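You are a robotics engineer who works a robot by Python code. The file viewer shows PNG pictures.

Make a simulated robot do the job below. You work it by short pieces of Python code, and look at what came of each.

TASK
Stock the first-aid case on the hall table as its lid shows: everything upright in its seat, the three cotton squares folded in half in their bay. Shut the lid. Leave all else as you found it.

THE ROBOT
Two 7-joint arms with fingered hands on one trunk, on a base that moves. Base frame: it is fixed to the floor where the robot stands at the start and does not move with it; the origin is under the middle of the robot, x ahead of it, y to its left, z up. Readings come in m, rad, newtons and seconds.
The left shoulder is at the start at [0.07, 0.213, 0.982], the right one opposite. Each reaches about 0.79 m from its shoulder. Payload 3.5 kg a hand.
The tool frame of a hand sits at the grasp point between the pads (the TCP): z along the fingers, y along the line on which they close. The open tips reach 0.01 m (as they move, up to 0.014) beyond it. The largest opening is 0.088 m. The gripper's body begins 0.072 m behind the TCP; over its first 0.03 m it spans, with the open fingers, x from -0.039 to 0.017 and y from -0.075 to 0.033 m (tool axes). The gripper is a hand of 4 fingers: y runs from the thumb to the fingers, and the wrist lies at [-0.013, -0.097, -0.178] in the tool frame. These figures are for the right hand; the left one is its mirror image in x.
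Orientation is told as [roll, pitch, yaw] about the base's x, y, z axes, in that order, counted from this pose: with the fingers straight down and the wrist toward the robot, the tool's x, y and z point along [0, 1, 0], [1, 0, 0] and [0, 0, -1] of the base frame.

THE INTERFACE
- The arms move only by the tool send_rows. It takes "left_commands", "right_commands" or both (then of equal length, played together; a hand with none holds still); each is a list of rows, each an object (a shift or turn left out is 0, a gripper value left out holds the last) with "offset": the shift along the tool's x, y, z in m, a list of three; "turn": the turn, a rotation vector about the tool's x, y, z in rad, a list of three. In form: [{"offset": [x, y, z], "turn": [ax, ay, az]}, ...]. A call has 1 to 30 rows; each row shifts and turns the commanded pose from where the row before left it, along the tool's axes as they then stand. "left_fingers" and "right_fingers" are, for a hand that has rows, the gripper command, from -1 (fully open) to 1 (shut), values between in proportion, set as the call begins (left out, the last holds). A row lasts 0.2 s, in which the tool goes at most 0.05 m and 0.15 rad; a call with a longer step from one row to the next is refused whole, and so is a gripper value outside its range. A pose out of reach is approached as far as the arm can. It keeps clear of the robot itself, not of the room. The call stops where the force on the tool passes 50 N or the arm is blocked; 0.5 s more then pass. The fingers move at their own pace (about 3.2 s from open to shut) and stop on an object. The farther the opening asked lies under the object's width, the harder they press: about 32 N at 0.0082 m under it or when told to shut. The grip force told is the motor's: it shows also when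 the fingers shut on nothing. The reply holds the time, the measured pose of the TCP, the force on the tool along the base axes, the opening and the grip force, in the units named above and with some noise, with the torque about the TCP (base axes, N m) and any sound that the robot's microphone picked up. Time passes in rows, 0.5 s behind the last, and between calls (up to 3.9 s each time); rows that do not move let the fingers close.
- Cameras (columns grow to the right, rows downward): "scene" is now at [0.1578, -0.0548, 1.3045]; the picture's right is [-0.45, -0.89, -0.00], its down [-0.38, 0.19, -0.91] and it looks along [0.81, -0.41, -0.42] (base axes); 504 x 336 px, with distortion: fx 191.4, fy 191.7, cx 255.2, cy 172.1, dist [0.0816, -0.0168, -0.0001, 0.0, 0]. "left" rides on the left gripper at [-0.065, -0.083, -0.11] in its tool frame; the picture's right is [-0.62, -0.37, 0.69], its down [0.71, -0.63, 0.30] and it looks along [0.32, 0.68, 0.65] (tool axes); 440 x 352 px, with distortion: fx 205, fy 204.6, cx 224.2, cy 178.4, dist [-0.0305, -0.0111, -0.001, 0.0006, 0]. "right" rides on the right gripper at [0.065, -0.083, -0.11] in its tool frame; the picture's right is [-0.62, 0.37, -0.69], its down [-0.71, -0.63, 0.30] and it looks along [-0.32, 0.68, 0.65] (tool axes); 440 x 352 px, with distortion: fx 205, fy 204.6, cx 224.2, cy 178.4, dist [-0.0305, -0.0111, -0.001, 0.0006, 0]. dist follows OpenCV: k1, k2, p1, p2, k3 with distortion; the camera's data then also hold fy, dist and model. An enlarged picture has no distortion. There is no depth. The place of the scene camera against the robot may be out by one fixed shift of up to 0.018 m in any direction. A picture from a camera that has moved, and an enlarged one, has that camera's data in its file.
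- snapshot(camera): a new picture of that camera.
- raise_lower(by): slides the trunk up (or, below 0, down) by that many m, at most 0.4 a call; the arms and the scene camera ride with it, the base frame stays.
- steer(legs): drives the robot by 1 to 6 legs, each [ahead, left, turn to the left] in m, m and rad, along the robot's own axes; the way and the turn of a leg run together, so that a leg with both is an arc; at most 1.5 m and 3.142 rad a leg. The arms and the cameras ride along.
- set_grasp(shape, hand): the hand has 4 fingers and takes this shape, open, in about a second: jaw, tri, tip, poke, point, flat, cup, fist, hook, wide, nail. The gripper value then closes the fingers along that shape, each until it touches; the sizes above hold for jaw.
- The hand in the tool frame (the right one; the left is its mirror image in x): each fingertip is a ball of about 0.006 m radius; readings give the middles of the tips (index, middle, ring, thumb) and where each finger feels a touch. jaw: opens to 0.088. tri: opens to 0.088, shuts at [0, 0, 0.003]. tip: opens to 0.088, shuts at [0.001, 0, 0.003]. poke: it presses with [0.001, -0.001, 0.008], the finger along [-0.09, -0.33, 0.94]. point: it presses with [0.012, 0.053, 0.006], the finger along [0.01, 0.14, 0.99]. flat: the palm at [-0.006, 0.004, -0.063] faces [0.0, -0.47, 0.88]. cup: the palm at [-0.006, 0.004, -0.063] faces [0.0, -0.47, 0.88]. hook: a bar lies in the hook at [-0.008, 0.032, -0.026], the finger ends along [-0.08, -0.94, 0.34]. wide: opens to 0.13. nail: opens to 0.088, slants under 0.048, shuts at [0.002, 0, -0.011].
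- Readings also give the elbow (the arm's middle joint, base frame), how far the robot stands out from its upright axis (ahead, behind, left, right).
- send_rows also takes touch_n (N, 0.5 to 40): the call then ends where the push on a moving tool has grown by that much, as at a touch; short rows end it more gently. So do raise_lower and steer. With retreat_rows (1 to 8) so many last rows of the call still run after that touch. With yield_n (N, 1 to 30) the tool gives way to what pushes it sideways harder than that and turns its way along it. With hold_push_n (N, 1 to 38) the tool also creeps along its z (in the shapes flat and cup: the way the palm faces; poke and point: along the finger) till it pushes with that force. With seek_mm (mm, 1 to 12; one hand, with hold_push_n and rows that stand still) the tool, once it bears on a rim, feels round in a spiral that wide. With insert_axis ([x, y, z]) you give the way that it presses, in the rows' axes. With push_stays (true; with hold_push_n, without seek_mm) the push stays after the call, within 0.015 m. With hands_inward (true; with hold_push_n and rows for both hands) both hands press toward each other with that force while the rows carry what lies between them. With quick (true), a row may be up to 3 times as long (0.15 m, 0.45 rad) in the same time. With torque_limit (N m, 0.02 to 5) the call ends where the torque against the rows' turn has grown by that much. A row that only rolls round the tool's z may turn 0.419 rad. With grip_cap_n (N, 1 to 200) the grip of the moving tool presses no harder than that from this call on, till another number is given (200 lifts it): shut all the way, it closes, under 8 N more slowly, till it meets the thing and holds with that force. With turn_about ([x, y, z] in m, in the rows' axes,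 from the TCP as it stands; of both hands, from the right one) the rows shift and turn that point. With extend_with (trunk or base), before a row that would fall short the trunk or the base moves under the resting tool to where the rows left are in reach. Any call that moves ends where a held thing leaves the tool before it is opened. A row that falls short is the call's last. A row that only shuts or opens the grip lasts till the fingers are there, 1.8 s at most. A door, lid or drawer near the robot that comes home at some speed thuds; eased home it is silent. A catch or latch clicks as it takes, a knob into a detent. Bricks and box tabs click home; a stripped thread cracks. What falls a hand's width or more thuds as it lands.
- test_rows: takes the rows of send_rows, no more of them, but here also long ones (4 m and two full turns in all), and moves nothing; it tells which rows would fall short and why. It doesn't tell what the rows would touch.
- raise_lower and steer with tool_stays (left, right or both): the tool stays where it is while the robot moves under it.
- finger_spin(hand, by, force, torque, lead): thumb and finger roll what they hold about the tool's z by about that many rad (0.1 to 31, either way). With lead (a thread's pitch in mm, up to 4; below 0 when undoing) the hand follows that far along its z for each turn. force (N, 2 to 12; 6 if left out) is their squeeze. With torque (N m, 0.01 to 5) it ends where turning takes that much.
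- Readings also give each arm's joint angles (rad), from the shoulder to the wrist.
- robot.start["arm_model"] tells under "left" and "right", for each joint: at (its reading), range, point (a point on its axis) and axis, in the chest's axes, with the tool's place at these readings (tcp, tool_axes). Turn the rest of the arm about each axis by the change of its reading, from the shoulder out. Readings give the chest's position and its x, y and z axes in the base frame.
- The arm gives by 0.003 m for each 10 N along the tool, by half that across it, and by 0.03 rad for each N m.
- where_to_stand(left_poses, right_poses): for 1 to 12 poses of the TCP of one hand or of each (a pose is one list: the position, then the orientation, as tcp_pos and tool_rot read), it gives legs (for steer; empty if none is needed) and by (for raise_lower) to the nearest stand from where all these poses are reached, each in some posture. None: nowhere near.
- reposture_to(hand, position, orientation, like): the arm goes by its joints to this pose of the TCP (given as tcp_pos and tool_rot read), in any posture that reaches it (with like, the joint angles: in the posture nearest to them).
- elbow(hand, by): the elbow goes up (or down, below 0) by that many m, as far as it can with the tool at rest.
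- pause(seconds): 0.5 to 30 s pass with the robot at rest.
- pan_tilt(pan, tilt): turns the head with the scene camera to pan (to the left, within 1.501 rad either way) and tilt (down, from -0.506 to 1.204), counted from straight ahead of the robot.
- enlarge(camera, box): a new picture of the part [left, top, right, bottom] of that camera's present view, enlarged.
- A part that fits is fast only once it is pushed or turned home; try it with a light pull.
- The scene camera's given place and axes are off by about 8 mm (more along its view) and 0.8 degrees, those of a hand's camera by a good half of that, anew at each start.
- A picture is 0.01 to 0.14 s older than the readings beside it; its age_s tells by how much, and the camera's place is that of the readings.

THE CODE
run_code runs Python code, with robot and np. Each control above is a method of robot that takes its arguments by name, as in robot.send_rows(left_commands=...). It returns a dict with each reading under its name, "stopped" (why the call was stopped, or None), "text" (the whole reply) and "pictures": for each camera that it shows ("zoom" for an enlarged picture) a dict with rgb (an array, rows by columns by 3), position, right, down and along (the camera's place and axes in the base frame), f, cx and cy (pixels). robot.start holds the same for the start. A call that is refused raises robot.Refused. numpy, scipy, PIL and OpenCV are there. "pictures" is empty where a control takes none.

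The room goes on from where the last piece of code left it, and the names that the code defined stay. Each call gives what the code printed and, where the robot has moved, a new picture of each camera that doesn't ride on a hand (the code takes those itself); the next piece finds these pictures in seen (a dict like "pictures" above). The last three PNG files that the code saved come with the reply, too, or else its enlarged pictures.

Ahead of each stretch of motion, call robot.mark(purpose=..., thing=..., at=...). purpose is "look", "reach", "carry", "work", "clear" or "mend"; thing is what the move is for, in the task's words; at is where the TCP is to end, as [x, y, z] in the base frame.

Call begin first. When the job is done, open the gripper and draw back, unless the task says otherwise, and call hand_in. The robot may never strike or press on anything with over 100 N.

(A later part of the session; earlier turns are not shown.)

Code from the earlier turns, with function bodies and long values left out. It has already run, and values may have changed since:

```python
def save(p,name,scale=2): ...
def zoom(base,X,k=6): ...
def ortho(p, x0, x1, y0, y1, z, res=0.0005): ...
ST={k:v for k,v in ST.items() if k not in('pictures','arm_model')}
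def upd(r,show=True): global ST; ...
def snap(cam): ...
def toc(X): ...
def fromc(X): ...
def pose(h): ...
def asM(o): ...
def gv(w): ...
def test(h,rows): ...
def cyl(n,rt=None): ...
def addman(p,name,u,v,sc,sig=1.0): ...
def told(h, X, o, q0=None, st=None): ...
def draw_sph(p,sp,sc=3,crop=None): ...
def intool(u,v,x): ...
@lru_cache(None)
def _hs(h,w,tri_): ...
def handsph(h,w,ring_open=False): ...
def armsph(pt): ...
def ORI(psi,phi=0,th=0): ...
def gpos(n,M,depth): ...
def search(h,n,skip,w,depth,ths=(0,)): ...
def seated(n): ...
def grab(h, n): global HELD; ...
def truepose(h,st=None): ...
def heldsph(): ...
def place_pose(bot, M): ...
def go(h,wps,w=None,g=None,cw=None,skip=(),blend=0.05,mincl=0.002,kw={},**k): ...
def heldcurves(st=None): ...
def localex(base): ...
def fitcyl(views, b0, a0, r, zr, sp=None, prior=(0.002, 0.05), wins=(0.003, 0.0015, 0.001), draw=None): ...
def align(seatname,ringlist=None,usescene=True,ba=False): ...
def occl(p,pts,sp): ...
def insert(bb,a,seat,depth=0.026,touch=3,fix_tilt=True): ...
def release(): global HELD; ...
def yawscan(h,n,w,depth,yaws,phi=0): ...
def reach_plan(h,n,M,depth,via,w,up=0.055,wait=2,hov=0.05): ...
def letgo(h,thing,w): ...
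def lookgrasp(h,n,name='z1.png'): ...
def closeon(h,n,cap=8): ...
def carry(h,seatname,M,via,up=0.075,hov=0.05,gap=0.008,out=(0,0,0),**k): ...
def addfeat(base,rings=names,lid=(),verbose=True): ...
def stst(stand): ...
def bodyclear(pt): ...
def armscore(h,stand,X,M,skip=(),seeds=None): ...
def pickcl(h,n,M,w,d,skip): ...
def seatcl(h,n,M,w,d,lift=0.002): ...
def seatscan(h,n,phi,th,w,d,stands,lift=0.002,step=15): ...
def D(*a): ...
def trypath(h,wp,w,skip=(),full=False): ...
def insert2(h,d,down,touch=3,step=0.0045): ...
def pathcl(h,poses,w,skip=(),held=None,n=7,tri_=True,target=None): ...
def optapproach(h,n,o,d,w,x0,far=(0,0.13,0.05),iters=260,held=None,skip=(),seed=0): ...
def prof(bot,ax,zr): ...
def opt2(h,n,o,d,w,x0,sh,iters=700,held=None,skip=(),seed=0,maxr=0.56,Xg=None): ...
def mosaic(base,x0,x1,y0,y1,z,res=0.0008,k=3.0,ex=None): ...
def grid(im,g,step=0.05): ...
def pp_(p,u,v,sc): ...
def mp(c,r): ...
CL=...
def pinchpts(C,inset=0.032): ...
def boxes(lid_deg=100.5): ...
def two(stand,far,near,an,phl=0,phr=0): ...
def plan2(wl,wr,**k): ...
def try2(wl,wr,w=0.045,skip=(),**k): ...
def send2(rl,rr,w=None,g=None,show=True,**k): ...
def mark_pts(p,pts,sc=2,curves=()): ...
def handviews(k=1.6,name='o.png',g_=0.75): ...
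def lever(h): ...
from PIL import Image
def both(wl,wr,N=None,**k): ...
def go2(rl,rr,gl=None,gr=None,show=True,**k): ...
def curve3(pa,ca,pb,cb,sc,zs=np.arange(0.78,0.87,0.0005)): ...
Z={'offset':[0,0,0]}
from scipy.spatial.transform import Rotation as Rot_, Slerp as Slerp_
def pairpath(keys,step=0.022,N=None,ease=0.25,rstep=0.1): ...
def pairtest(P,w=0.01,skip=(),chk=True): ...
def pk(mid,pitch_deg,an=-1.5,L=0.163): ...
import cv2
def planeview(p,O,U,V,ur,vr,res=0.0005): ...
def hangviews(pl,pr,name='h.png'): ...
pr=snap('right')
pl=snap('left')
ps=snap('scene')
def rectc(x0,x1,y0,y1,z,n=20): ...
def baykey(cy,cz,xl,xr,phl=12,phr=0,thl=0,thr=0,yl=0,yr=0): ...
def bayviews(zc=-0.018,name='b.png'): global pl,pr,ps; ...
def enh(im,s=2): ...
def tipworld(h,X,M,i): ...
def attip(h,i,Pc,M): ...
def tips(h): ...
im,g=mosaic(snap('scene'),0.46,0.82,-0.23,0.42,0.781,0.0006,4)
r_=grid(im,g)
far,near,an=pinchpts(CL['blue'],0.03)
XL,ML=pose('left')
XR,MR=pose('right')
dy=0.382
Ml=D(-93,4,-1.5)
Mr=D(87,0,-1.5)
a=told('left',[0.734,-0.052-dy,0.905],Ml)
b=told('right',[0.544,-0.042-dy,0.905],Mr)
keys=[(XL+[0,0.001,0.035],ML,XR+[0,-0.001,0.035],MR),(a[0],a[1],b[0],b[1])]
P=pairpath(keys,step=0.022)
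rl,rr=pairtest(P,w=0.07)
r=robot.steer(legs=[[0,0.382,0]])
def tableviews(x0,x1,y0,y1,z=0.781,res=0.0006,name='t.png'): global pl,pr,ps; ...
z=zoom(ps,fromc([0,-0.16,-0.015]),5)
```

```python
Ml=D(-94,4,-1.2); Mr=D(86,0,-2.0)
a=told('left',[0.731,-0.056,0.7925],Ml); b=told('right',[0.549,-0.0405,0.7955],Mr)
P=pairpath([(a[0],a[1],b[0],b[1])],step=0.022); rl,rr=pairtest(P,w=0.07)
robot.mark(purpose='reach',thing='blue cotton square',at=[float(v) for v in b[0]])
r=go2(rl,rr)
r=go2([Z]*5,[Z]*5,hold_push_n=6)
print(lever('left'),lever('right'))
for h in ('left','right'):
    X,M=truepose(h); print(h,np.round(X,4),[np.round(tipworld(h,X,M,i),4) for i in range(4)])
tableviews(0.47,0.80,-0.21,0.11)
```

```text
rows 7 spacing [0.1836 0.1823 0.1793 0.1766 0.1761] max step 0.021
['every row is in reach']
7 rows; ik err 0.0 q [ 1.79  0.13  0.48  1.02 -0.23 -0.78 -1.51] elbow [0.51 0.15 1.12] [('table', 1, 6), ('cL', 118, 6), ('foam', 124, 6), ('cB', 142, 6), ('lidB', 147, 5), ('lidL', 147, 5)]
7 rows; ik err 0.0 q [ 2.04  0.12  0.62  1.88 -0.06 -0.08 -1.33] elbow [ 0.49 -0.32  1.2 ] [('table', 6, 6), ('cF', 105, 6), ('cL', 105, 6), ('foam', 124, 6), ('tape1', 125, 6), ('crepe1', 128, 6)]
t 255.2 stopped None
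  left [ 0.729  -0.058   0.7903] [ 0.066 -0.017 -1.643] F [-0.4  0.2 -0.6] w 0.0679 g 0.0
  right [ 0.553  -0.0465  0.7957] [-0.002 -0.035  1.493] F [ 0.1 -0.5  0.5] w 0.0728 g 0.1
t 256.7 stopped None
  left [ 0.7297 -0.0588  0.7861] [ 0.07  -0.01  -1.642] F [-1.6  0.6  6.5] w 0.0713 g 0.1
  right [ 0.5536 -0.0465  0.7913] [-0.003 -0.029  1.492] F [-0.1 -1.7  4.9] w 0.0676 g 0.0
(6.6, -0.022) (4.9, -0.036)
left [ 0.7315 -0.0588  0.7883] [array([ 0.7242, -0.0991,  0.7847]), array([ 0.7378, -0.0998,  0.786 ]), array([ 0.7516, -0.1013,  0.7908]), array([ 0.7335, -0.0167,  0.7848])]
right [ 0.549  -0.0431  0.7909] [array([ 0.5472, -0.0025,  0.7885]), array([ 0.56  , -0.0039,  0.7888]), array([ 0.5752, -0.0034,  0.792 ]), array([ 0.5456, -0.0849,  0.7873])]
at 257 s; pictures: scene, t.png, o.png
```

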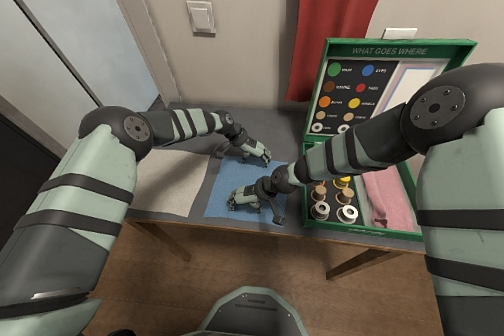

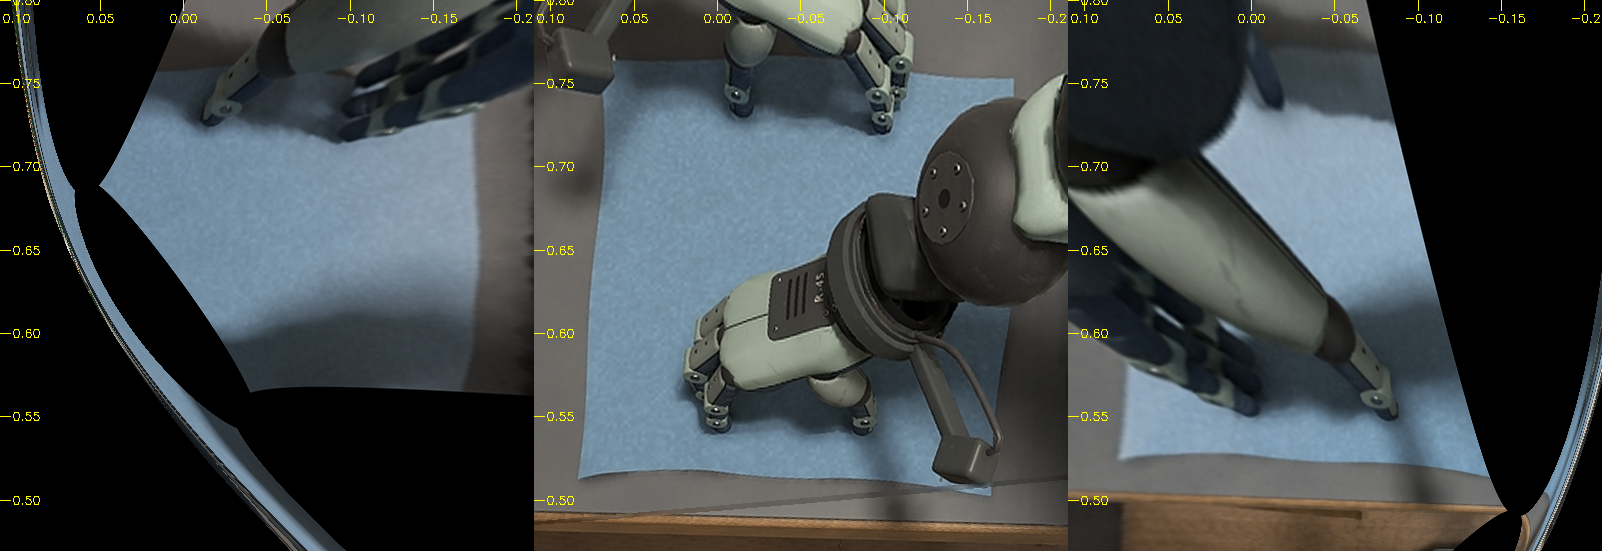

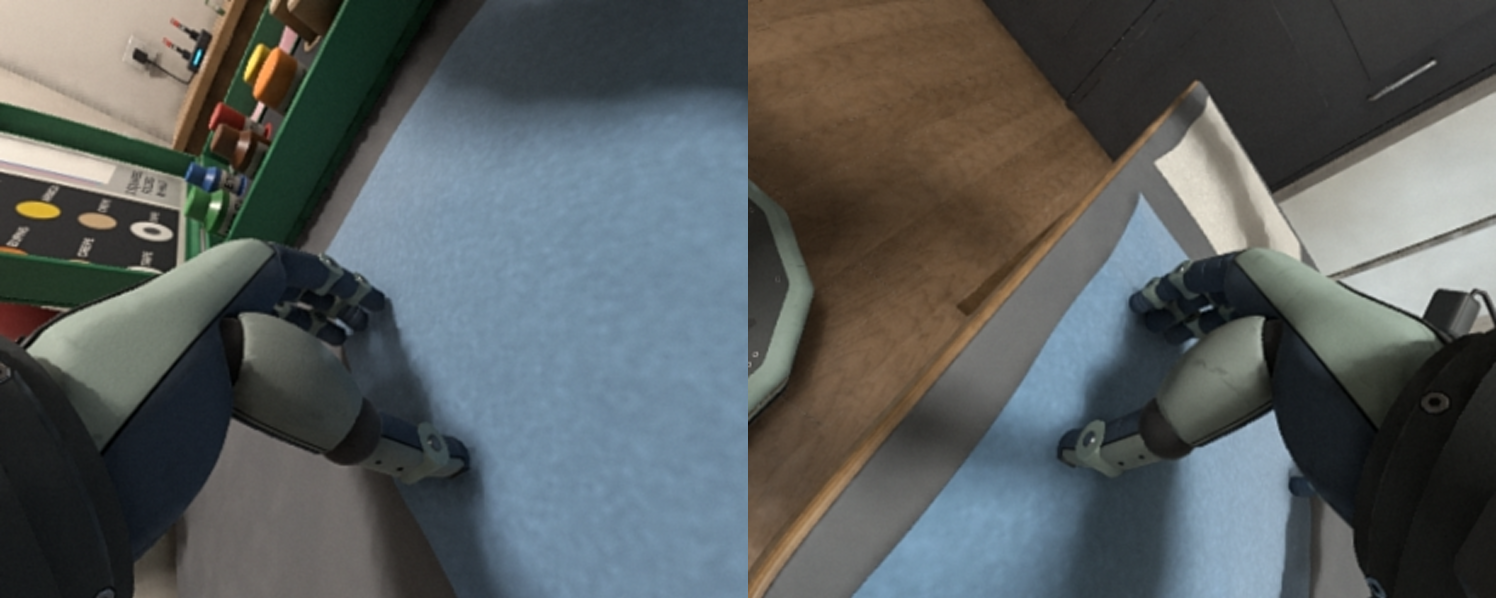

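```python
print(ST['left_moment'],ST['right_moment'],ST.get('left_mean force'),ST.get('right_mean force'))
tl={'offset':[0,0,0],'turn':[float(np.radians(0.75)),0,0]}; tr={'offset':[0,0,0],'turn':[float(np.radians(1.05)),0,0]}
# sign check: a positive turn about tool x must lower the fingers (tool +y side goes along +z)
Rt=Rot_.from_rotvec([0.01,0,0]).as_matrix(); print((Rt@np.array([0,1,0]))[2])
robot.mark(purpose='work',thing='blue cotton square',at=[0.549,-0.002,0.79])
r=go2([tl,Z,Z],[tr,Z,Z],hold_push_n=6)
print(lever('left'),lever('right'),ST['left_moment'],ST['right_moment'])
for h in ('left','right'):
    X,M=truepose(h); print(h,np.round(X,4),[np.round(tipworld(h,X,M,i),4) for i in range(4)])
```

```text
[0.14, -0.07, 0.09] [-0.19, 0.02, -0.01] [-1.5, 0.28, 3.69] [0.21, -0.4, 3.44]
0.009999833334166664
t 257.8 stopped None
  left [ 0.73   -0.0586  0.7858] [ 0.07  -0.005 -1.642] F [-1.9  2.3  5.1] w 0.0691 g 0.0
  right [ 0.5534 -0.046   0.7909] [-0.007 -0.013  1.491] F [ 0.7 -1.7  6.2] w 0.0701 g 0.1
(5.2, 0.041) (6.2, -0.006) [-0.2, -0.04, 0.02] [-0.05, 0.0, -0.05]
left [ 0.7318 -0.0586  0.788 ] [array([ 0.7247, -0.0989,  0.7845]), array([ 0.7371, -0.1005,  0.7859]), array([ 0.7519, -0.1011,  0.7903]), array([ 0.7345, -0.0179,  0.7854])]
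right [ 0.5487 -0.0426  0.7905] [array([ 0.547 , -0.0021,  0.7873]), array([ 0.5604, -0.0026,  0.7882]), array([ 0.575 , -0.0029,  0.7909]), array([ 0.5454, -0.0845,  0.7875])]
at 258 s; pictures: scene
```

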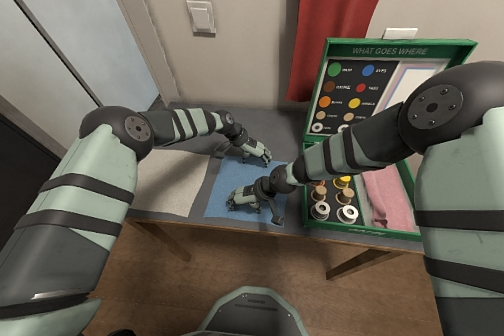

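```python
XL,ML=pose('left'); XR,MR=pose('right')
u=np.array([np.sin(np.radians(4)),np.cos(np.radians(4)),0])
rl=[{'offset':[float(v) for v in ML.T@(u*0.00272)]} for i in range(12)]+[Z]*2
rr=[{'offset':[float(v) for v in MR.T@(u*0.00272)]} for i in range(12)]+[Z]*2
rl[0]=dict(rl[0],turn=[float(np.radians(-0.25)),0,0])
r=go2(rl,rr,gl=1,gr=1,hold_push_n=6,grip_cap_n=15)
print(lever('left'),lever('right'))
for h in ('left','right'):
    X,M=truepose(h); print(h,np.round(X,4),[np.round(tipworld(h,X,M,i),4) for i in range(4)])
tableviews(0.47,0.80,-0.21,0.11)
```

```text
t 261.1 stopped None
  left [ 0.7321 -0.0258  0.7867] [ 0.065 -0.009 -1.644] F [-1.1  2.   7.3] w 0.0149 g 0.0
  right [ 0.5563 -0.0113  0.7919] [-0.009 -0.018  1.492] F [1.8 1.5 6. ] w 0.0264 g 0.1
(7.4, 0.0) (6.0, 0.013)
left [ 0.7339 -0.0258  0.7889] [array([ 0.7275, -0.056 ,  0.7858]), array([ 0.7446, -0.0295,  0.787 ]), array([ 0.7579, -0.026 ,  0.7903]), array([ 0.7347, -0.0172,  0.7858])]
right [ 0.5512 -0.0079  0.7913] [array([ 0.5469, -0.0039,  0.7877]), array([ 0.5601, -0.0014,  0.7887]), array([ 0.5735, -0.0115,  0.7915]), array([ 0.5494, -0.0447,  0.7887])]
at 261 s; pictures: scene, t.png, o.png
```

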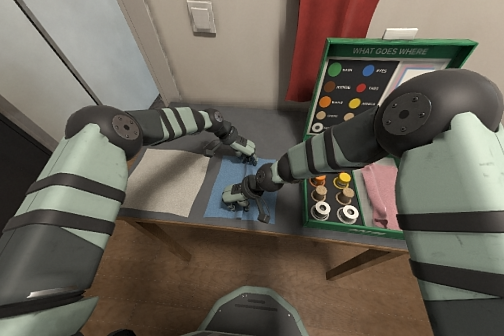

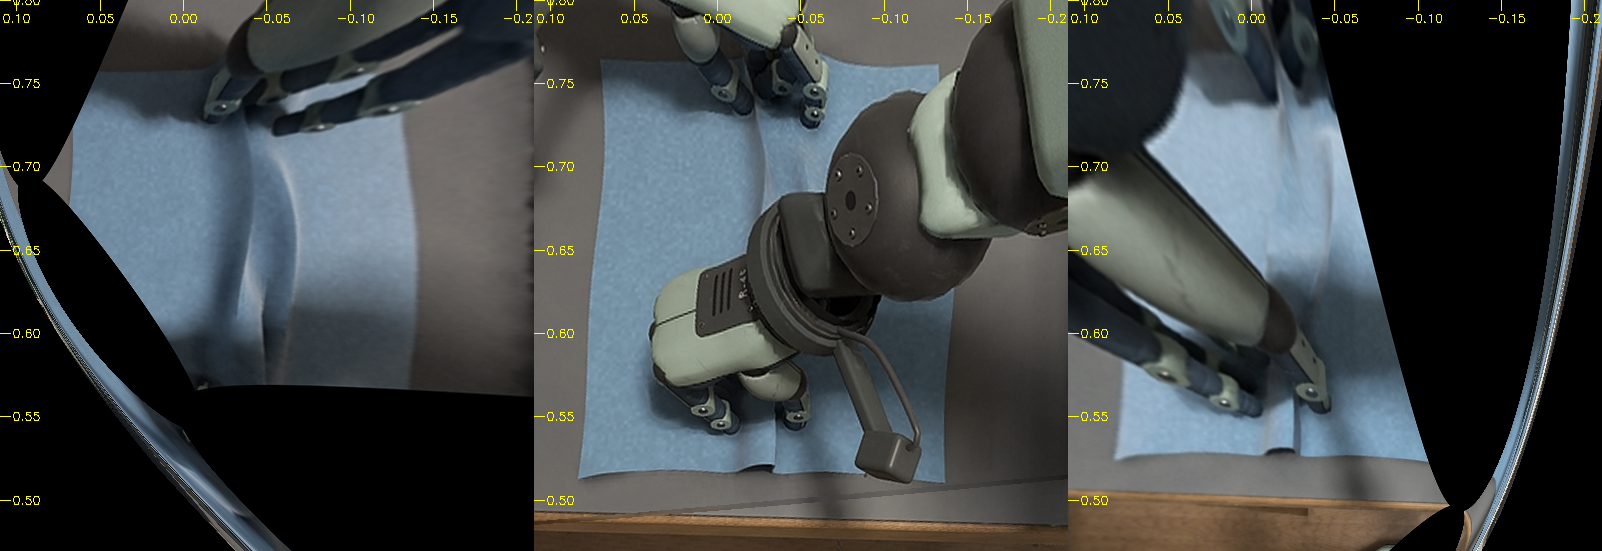

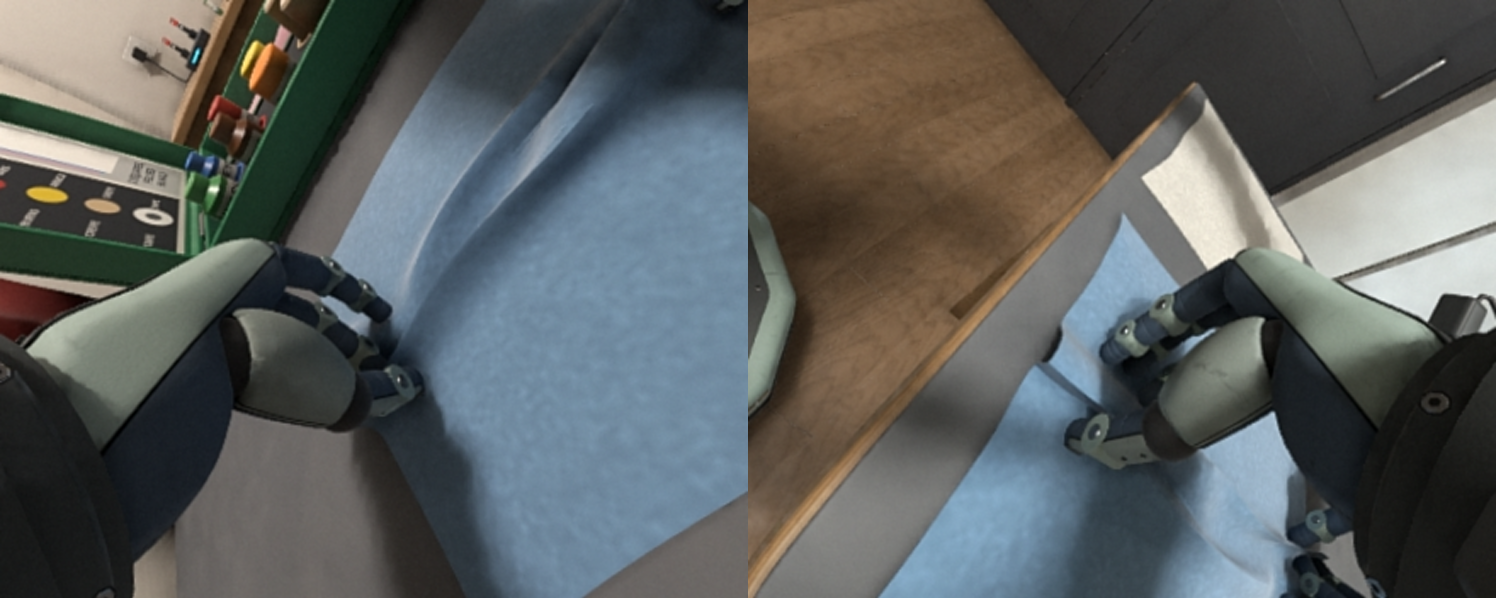

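```python
r=robot.snapshot(camera='scene'); print(r['text'][:1800])
z2=zoom(ps,np.array([0.55,-0.025,0.785]),7); z3=zoom(ps,np.array([0.72,-0.035,0.785]),7)
Image.fromarray(np.hstack([cv2.resize(z['rgb'],None,fx=1.6,fy=1.6,interpolation=cv2.INTER_CUBIC) for z in (z2,z3)])).save('z2.png')
z1=robot.enlarge(camera='right',box=[140,160,340,352])['pictures']['zoom']; z4=robot.enlarge(camera='left',box=[190,0,400,260])['pictures']['zoom']
Image.fromarray(np.hstack([cv2.resize(z['rgb'],None,fx=1.8,fy=1.8,interpolation=cv2.INTER_CUBIC) for z in (z4,z1)])).save('z1.png')
```

```text
taken
at 261 s; pictures: z2.png, z1.png
```

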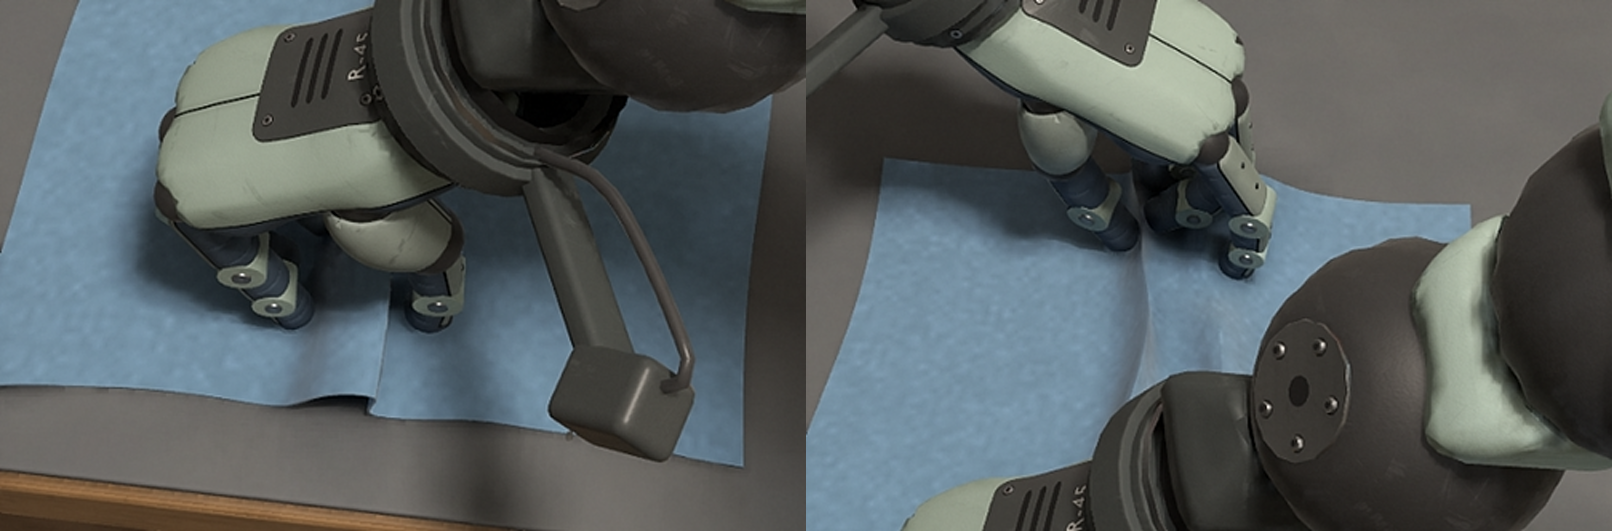

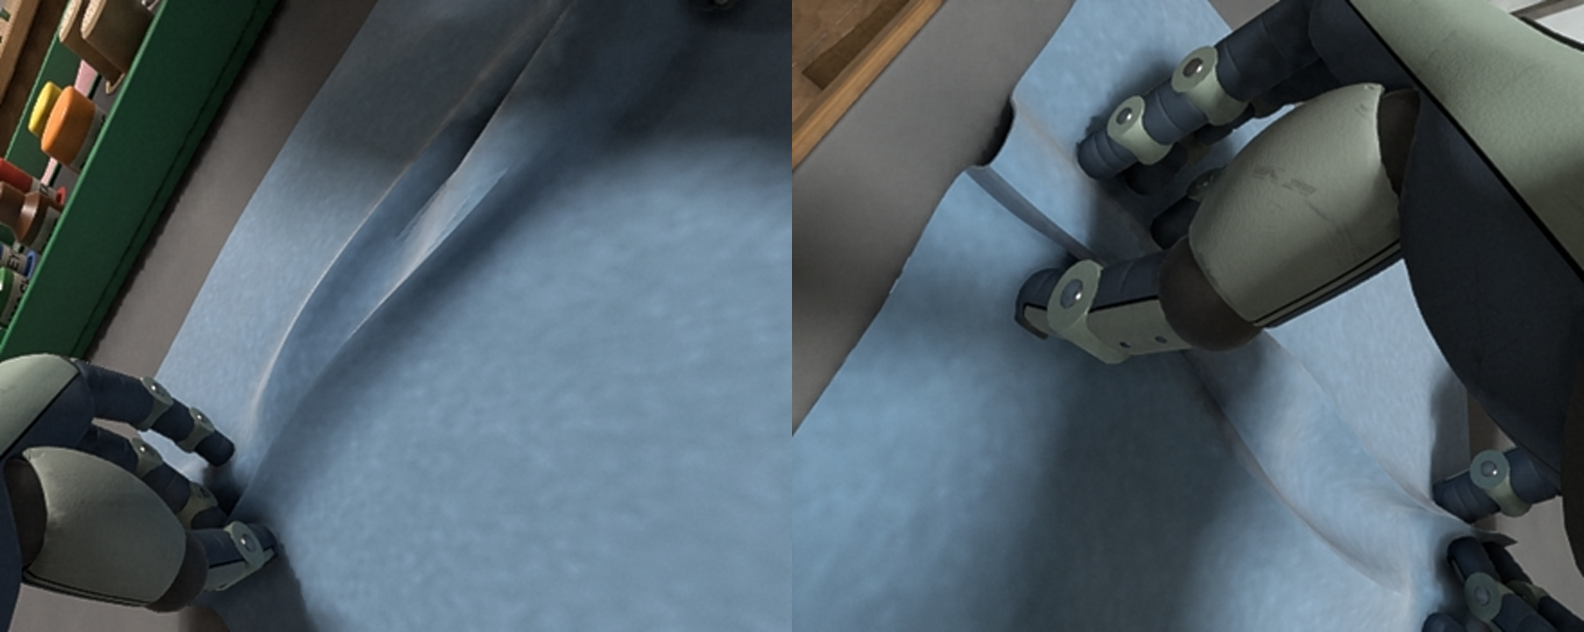

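```python
r=go2([Z]*6,[Z]*6,gl=1,gr=1,hold_push_n=3.5)
print(lever('left'),lever('right'))
for h in ('left','right'):
    X,M=truepose(h); print(h,np.round(X,4),[np.round(tipworld(h,X,M,i),4) for i in range(4)])
print([l for l in r['text'].split('\n') if 'touch' in l or 'feel' in l or 'finger' in l])
tableviews(0.47,0.80,-0.21,0.11)
```

```text
t 263.0 stopped None
  left [ 0.7317 -0.0263  0.7885] [ 0.066 -0.01  -1.646] F [-1.6  0.3  3.4] w 0.0043 g 15.6
  right [ 0.5559 -0.0141  0.7914] [-0.005 -0.011  1.49 ] F [ 0.3 -2.9  3.5] w 0.0 g 15.1
(3.5, 0.029) (3.5, 0.0)
left [ 0.7335 -0.0263  0.7907] [array([ 0.7275, -0.0459,  0.7872]), array([ 0.7412, -0.0275,  0.7874]), array([ 0.7556, -0.0345,  0.7922]), array([ 0.7288, -0.0291,  0.7913])]
right [ 0.5508 -0.0108  0.7907] [array([ 0.5463, -0.0167,  0.791 ]), array([ 0.5602, -0.0172,  0.7895]), array([ 0.5731, -0.0143,  0.7909]), array([ 0.5494, -0.0271,  0.7892])]
['left_fingertips: [[-0.0047, 0.02, 0.0034], [0.0075, 0.0006, 0.0039], [0.0227, 0.0066, 0.0002], [-0.0044, 0.0032, -0.0009]]', 'right_fingertips: [[0.0041, -0.0062, -0.0003], [-0.0098, -0.0058, 0.0012], [-0.0225, -0.002, -0.0002], [0.0003, -0.0164, 0.0013]]']
at 264 s; pictures: scene, t.png, o.png
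```

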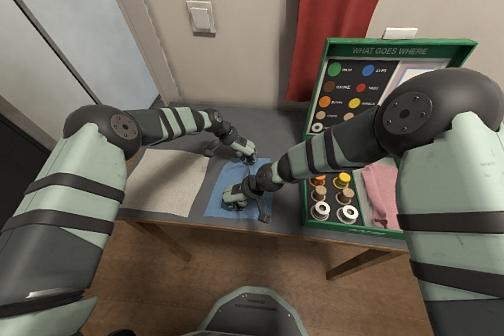

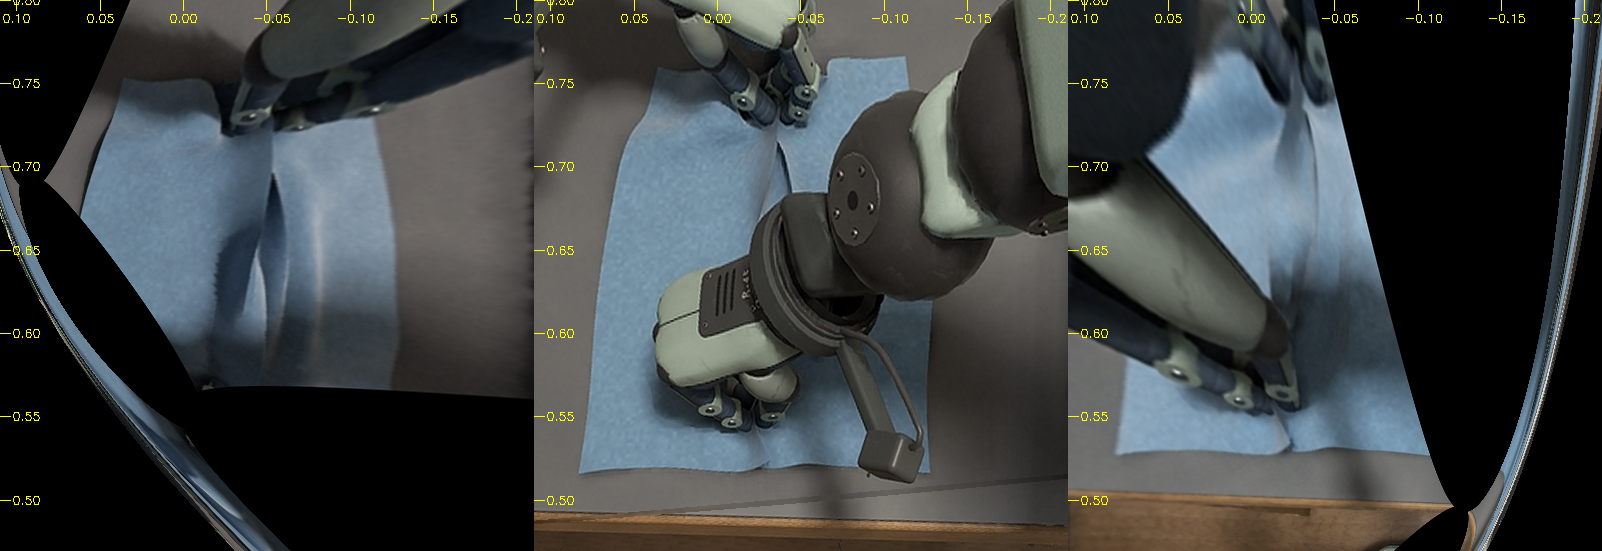

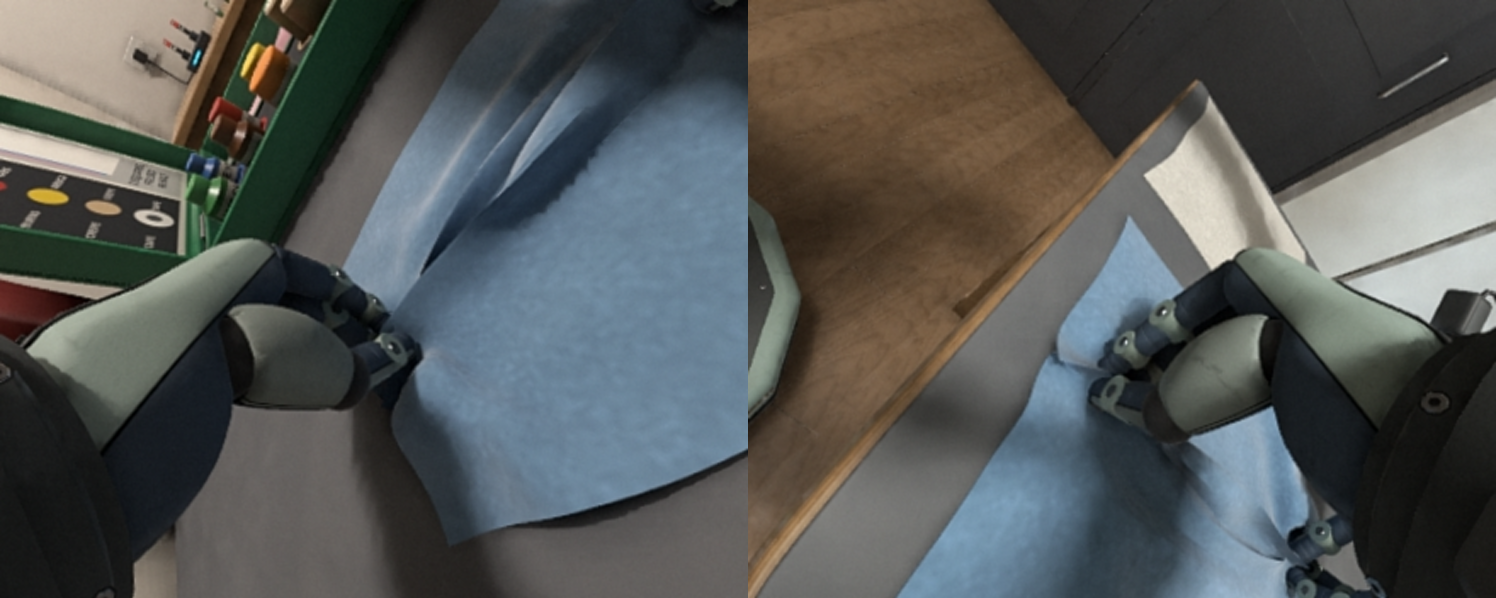

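```python
XL,ML=pose('left'); XR,MR=pose('right')
P=pairpath([(XL+[-0.002,0,0.04],ML,XR+[0.002,0,0.028],MR)],N=6); rl,rr=P[0][0],P[1][0]
robot.mark(purpose='carry',thing='blue cotton square',at=[float(v) for v in XR+[0.002,0,0.028]])
r=go2(rl,rr)
print(ST['left_fingertips'],ST['right_fingertips'])
tableviews(0.47,0.80,-0.21,0.11)
```

```text
t 265.1 stopped None
  left [ 0.7301 -0.0257  0.826 ] [ 0.065 -0.009 -1.644] F [-0.7  0.3 -0.4] w 0.0037 g 14.8
  right [ 0.5586 -0.014   0.8182] [-0.005 -0.014  1.491] F [ 0.2 -0.4  0.2] w 0.0 g 15.0
[[-0.0046, 0.0185, 0.0017], [0.0063, -0.0049, 0.0007], [0.0227, 0.0066, 0.0002], [-0.0068, 0.0061, -0.0011]] [[0.0041, -0.0062, -0.0003], [-0.0098, -0.0058, 0.0012], [-0.0225, -0.002, -0.0002], [0.0003, -0.0164, 0.0013]]
at 265 s; pictures: scene, t.png, o.png
```

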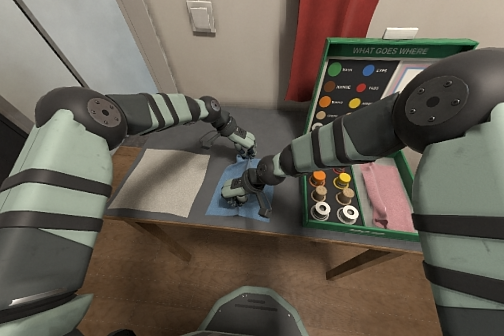

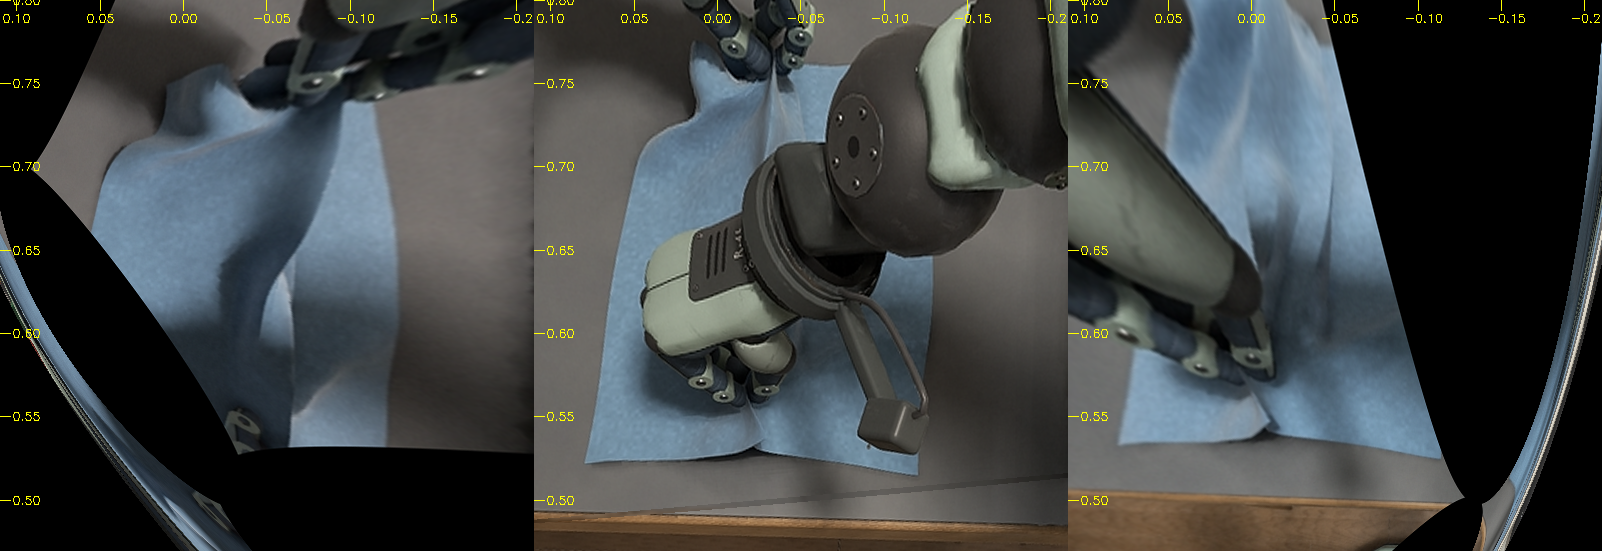

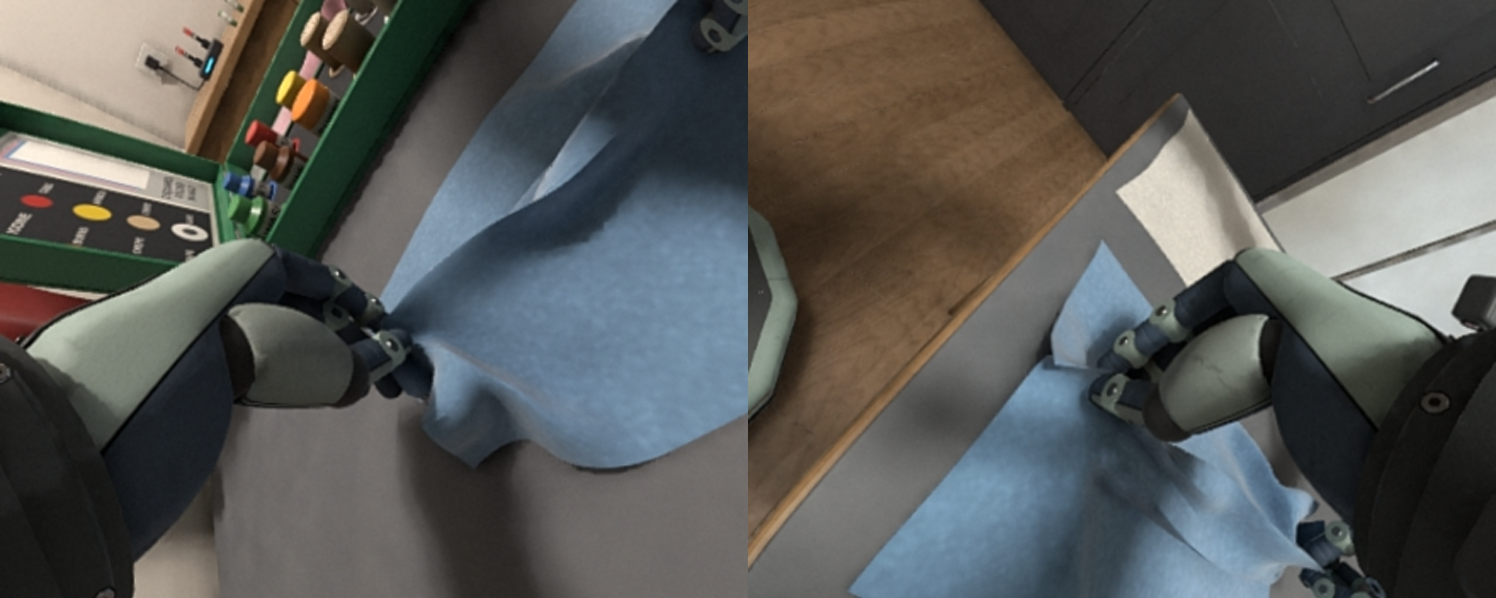

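```python
fL,fR=truepose('left')[0],truepose('right')[0]; print(np.linalg.norm(fL-fR))
def wkey(f,n,Ml,Mr):
    a=told('left',f,Ml); b=told('right',n,Mr); return (a[0],a[1],b[0],b[1])
keys=[]
f,n=pk((0.645,-0.025,0.90),0,an=-3,L=0.178); keys.append(wkey(f,n,D(-93,5),D(87,0)))
f,n=pk((0.659,-0.10,1.035),0,an=-1.5,L=0.178); keys.append(wkey(f,n,D(-91.5,6),D(88.5,0)))
P=pairpath(keys,step=0.022); rl,rr=pairtest(P)
robot.mark(purpose='carry',thing='blue cotton square',at=[float(v) for v in keys[-1][2]])
r=go2(rl,rr)
print(ST['left_fingertips'],ST['right_fingertips'])
pr=snap('right'); pl=snap('left'); ps=snap('scene')
Image.fromarray(np.hstack([cv2.resize(p['rgb'],None,fx=1.8,fy=1.8,interpolation=cv2.INTER_CUBIC) for p in (pl,pr)])).save('o.png')
hangviews(pl,pr); z=zoom(ps,np.array([0.60,-0.10,0.97]),4); save(z,'z.png',2)
```

```text
0.17907275286055632
rows 15 spacing [0.1721 0.1719 0.1724 0.1737 0.1742] max step 0.022
['every row is in reach']
15 rows; ik err 0.0 q [ 2.15  0.05  0.63  0.87 -0.14 -1.12 -1.23] elbow [0.48 0.11 1.23] [('table', 40, 0), ('lidL', 127, 14), ('lidT', 134, 14), ('lidP', 150, 14), ('cL', 164, 0), ('foam', 175, 0)]
15 rows; ik err 0.0 q [ 2.45  0.46  0.98  1.82  0.38 -0.71 -1.28] elbow [ 0.4  -0.42  1.29] [('table', 33, 0), ('cF', 144, 0), ('cL', 144, 0), ('foam', 163, 0), ('tape1', 167, 0), ('crepe1', 168, 0)]
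t 269.3 stopped None
  left [ 0.7473 -0.1017  1.0325] [ 0.103 -0.002 -1.595] F [-0.8  0.7 -0.6] w 0.0037 g 15.4
  right [ 0.5734 -0.1002  1.0357] [-0.002  0.     1.534] F [ 0.7 -0.6  0.4] w 0.0 g 15.0
[[-0.0046, 0.0185, 0.0017], [0.0063, -0.0049, 0.0007], [0.0227, 0.0066, 0.0002], [-0.0068, 0.0061, -0.0011]] [[0.0041, -0.0062, -0.0003], [-0.0098, -0.0058, 0.0012], [-0.0225, -0.002, -0.0002], [0.0003, -0.0164, 0.0013]]
at 269 s; pictures: scene, o.png, h.png, z.png
```

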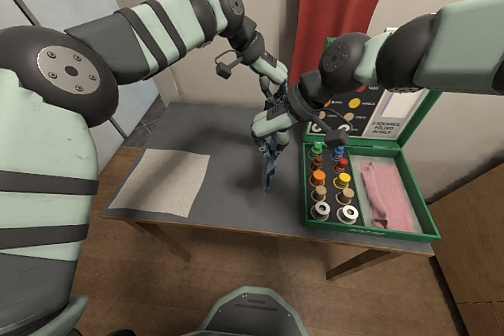

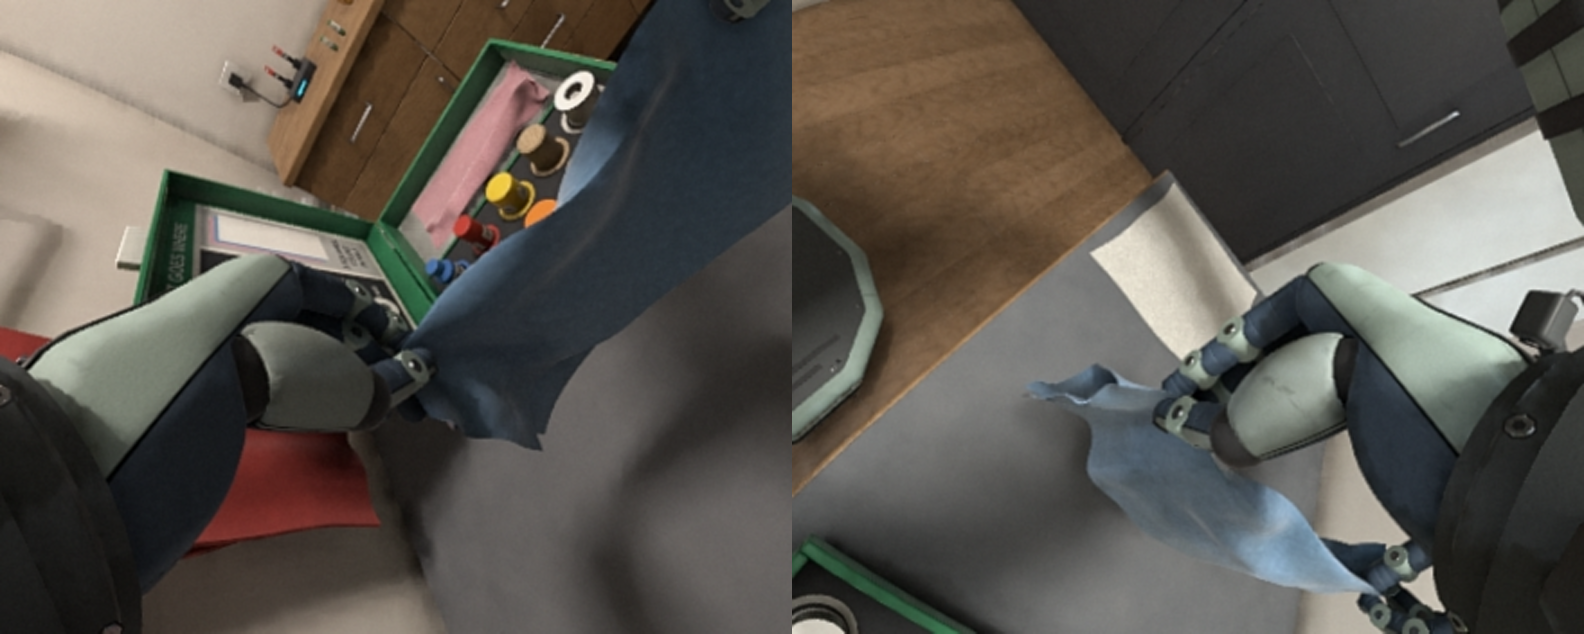

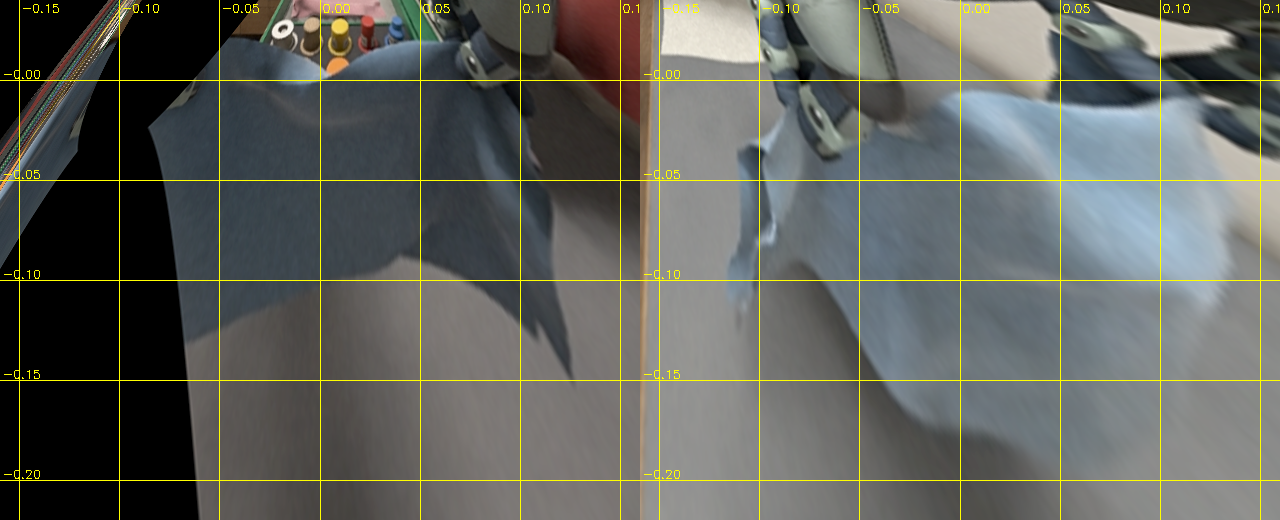

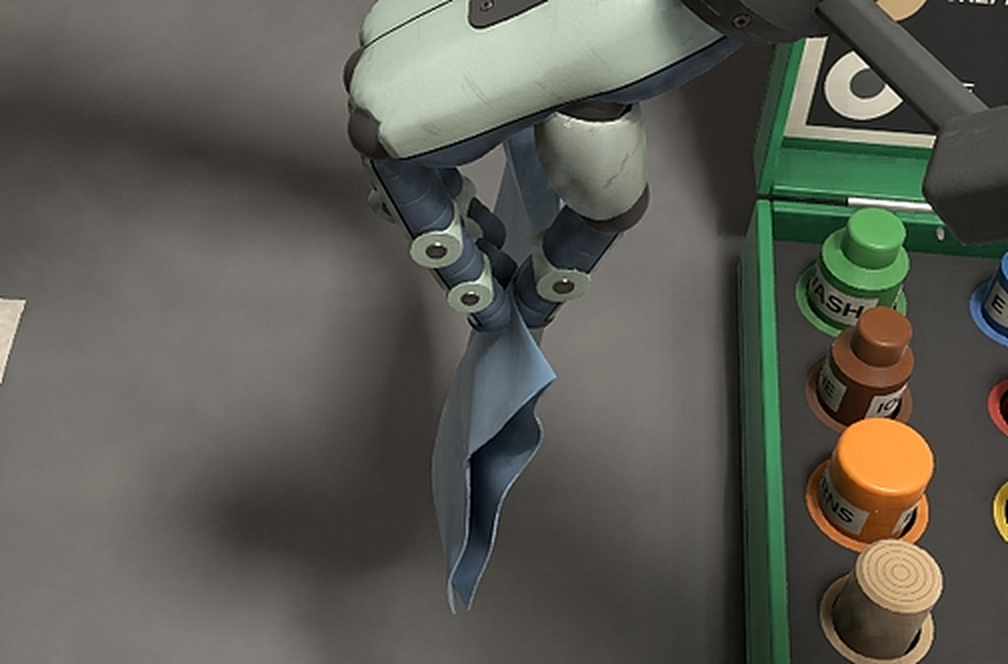

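```python
robot.mark(purpose='carry',thing='blue cotton square',at=[0.575,-0.43,0.82])
r=robot.steer(legs=[[0,-0.381,0]]); upd(r,False)
print(r['stopped'],r['robot x, y, heading'],toc(truepose('left')[0]),toc(truepose('right')[0]),r['left_grasp_force'],r['right_grasp_force'])
keys=[baykey(cy,cz,0.092,-0.086,phl=6,thl=-t*0.5,thr=t,yl=0.005,yr=0.011) for cy,cz,t in [(-0.235,0.19,0),(-0.266,0.15,0),(-0.257,0.112,2),(-0.197,0.062,7),(-0.138,0.024,12)]]
P=pairpath(keys,step=0.018); rl,rr=pairtest(P)
```

```text
None [0.1455, -0.48, 0.0] [ 0.0909 -0.1737  0.2262] [-0.0873 -0.175   0.2252] 15.4 15.1
rows 23 spacing [0.1743 0.1744 0.174  0.1724 0.1719] max step 0.019
['every row is in reach']
23 rows; ik err 0.0 q [ 1.81  0.18  0.55  1.   -0.26 -0.81 -1.49] elbow [ 0.5  -0.23  1.13] [('floor', 33, 22), ('foam', 36, 22), ('table', 41, 22), ('cB', 41, 22), ('lidB', 44, 22), ('cR', 47, 14)]
23 rows; ik err 0.0 q [ 2.06  0.1   0.89  1.72  0.42 -0.33 -1.34] elbow [ 0.48 -0.7   1.21] [('foam', 34, 22), ('floor', 36, 22), ('crepe2', 38, 22), ('tape2', 40, 22), ('table', 44, 22), ('cF', 50, 22)]
at 273 s; pictures: scene
```

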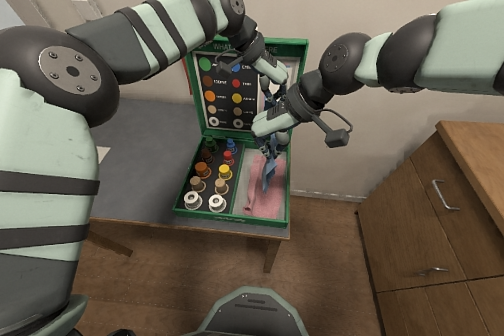

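```python
r=go2(rl,rr)
bayviews(-0.012)
print(toc(truepose('left')[0]),toc(truepose('right')[0]))
```

```text
t 278.9 stopped None
  left [ 0.7477 -0.4421  0.8307] [ 0.103 -0.1   -1.609] F [-0.7  1.  -0.3] w 0.0037 g 15.0
  right [ 0.5767 -0.4335  0.8342] [-0.007  0.206  1.531] F [ 0.2 -0.5  0.6] w 0.0006 g 15.4
[ 0.0914 -0.1333  0.0241] [-0.0859 -0.1267  0.0237]
at 279 s; pictures: scene, z.png, b.png, o.png
```

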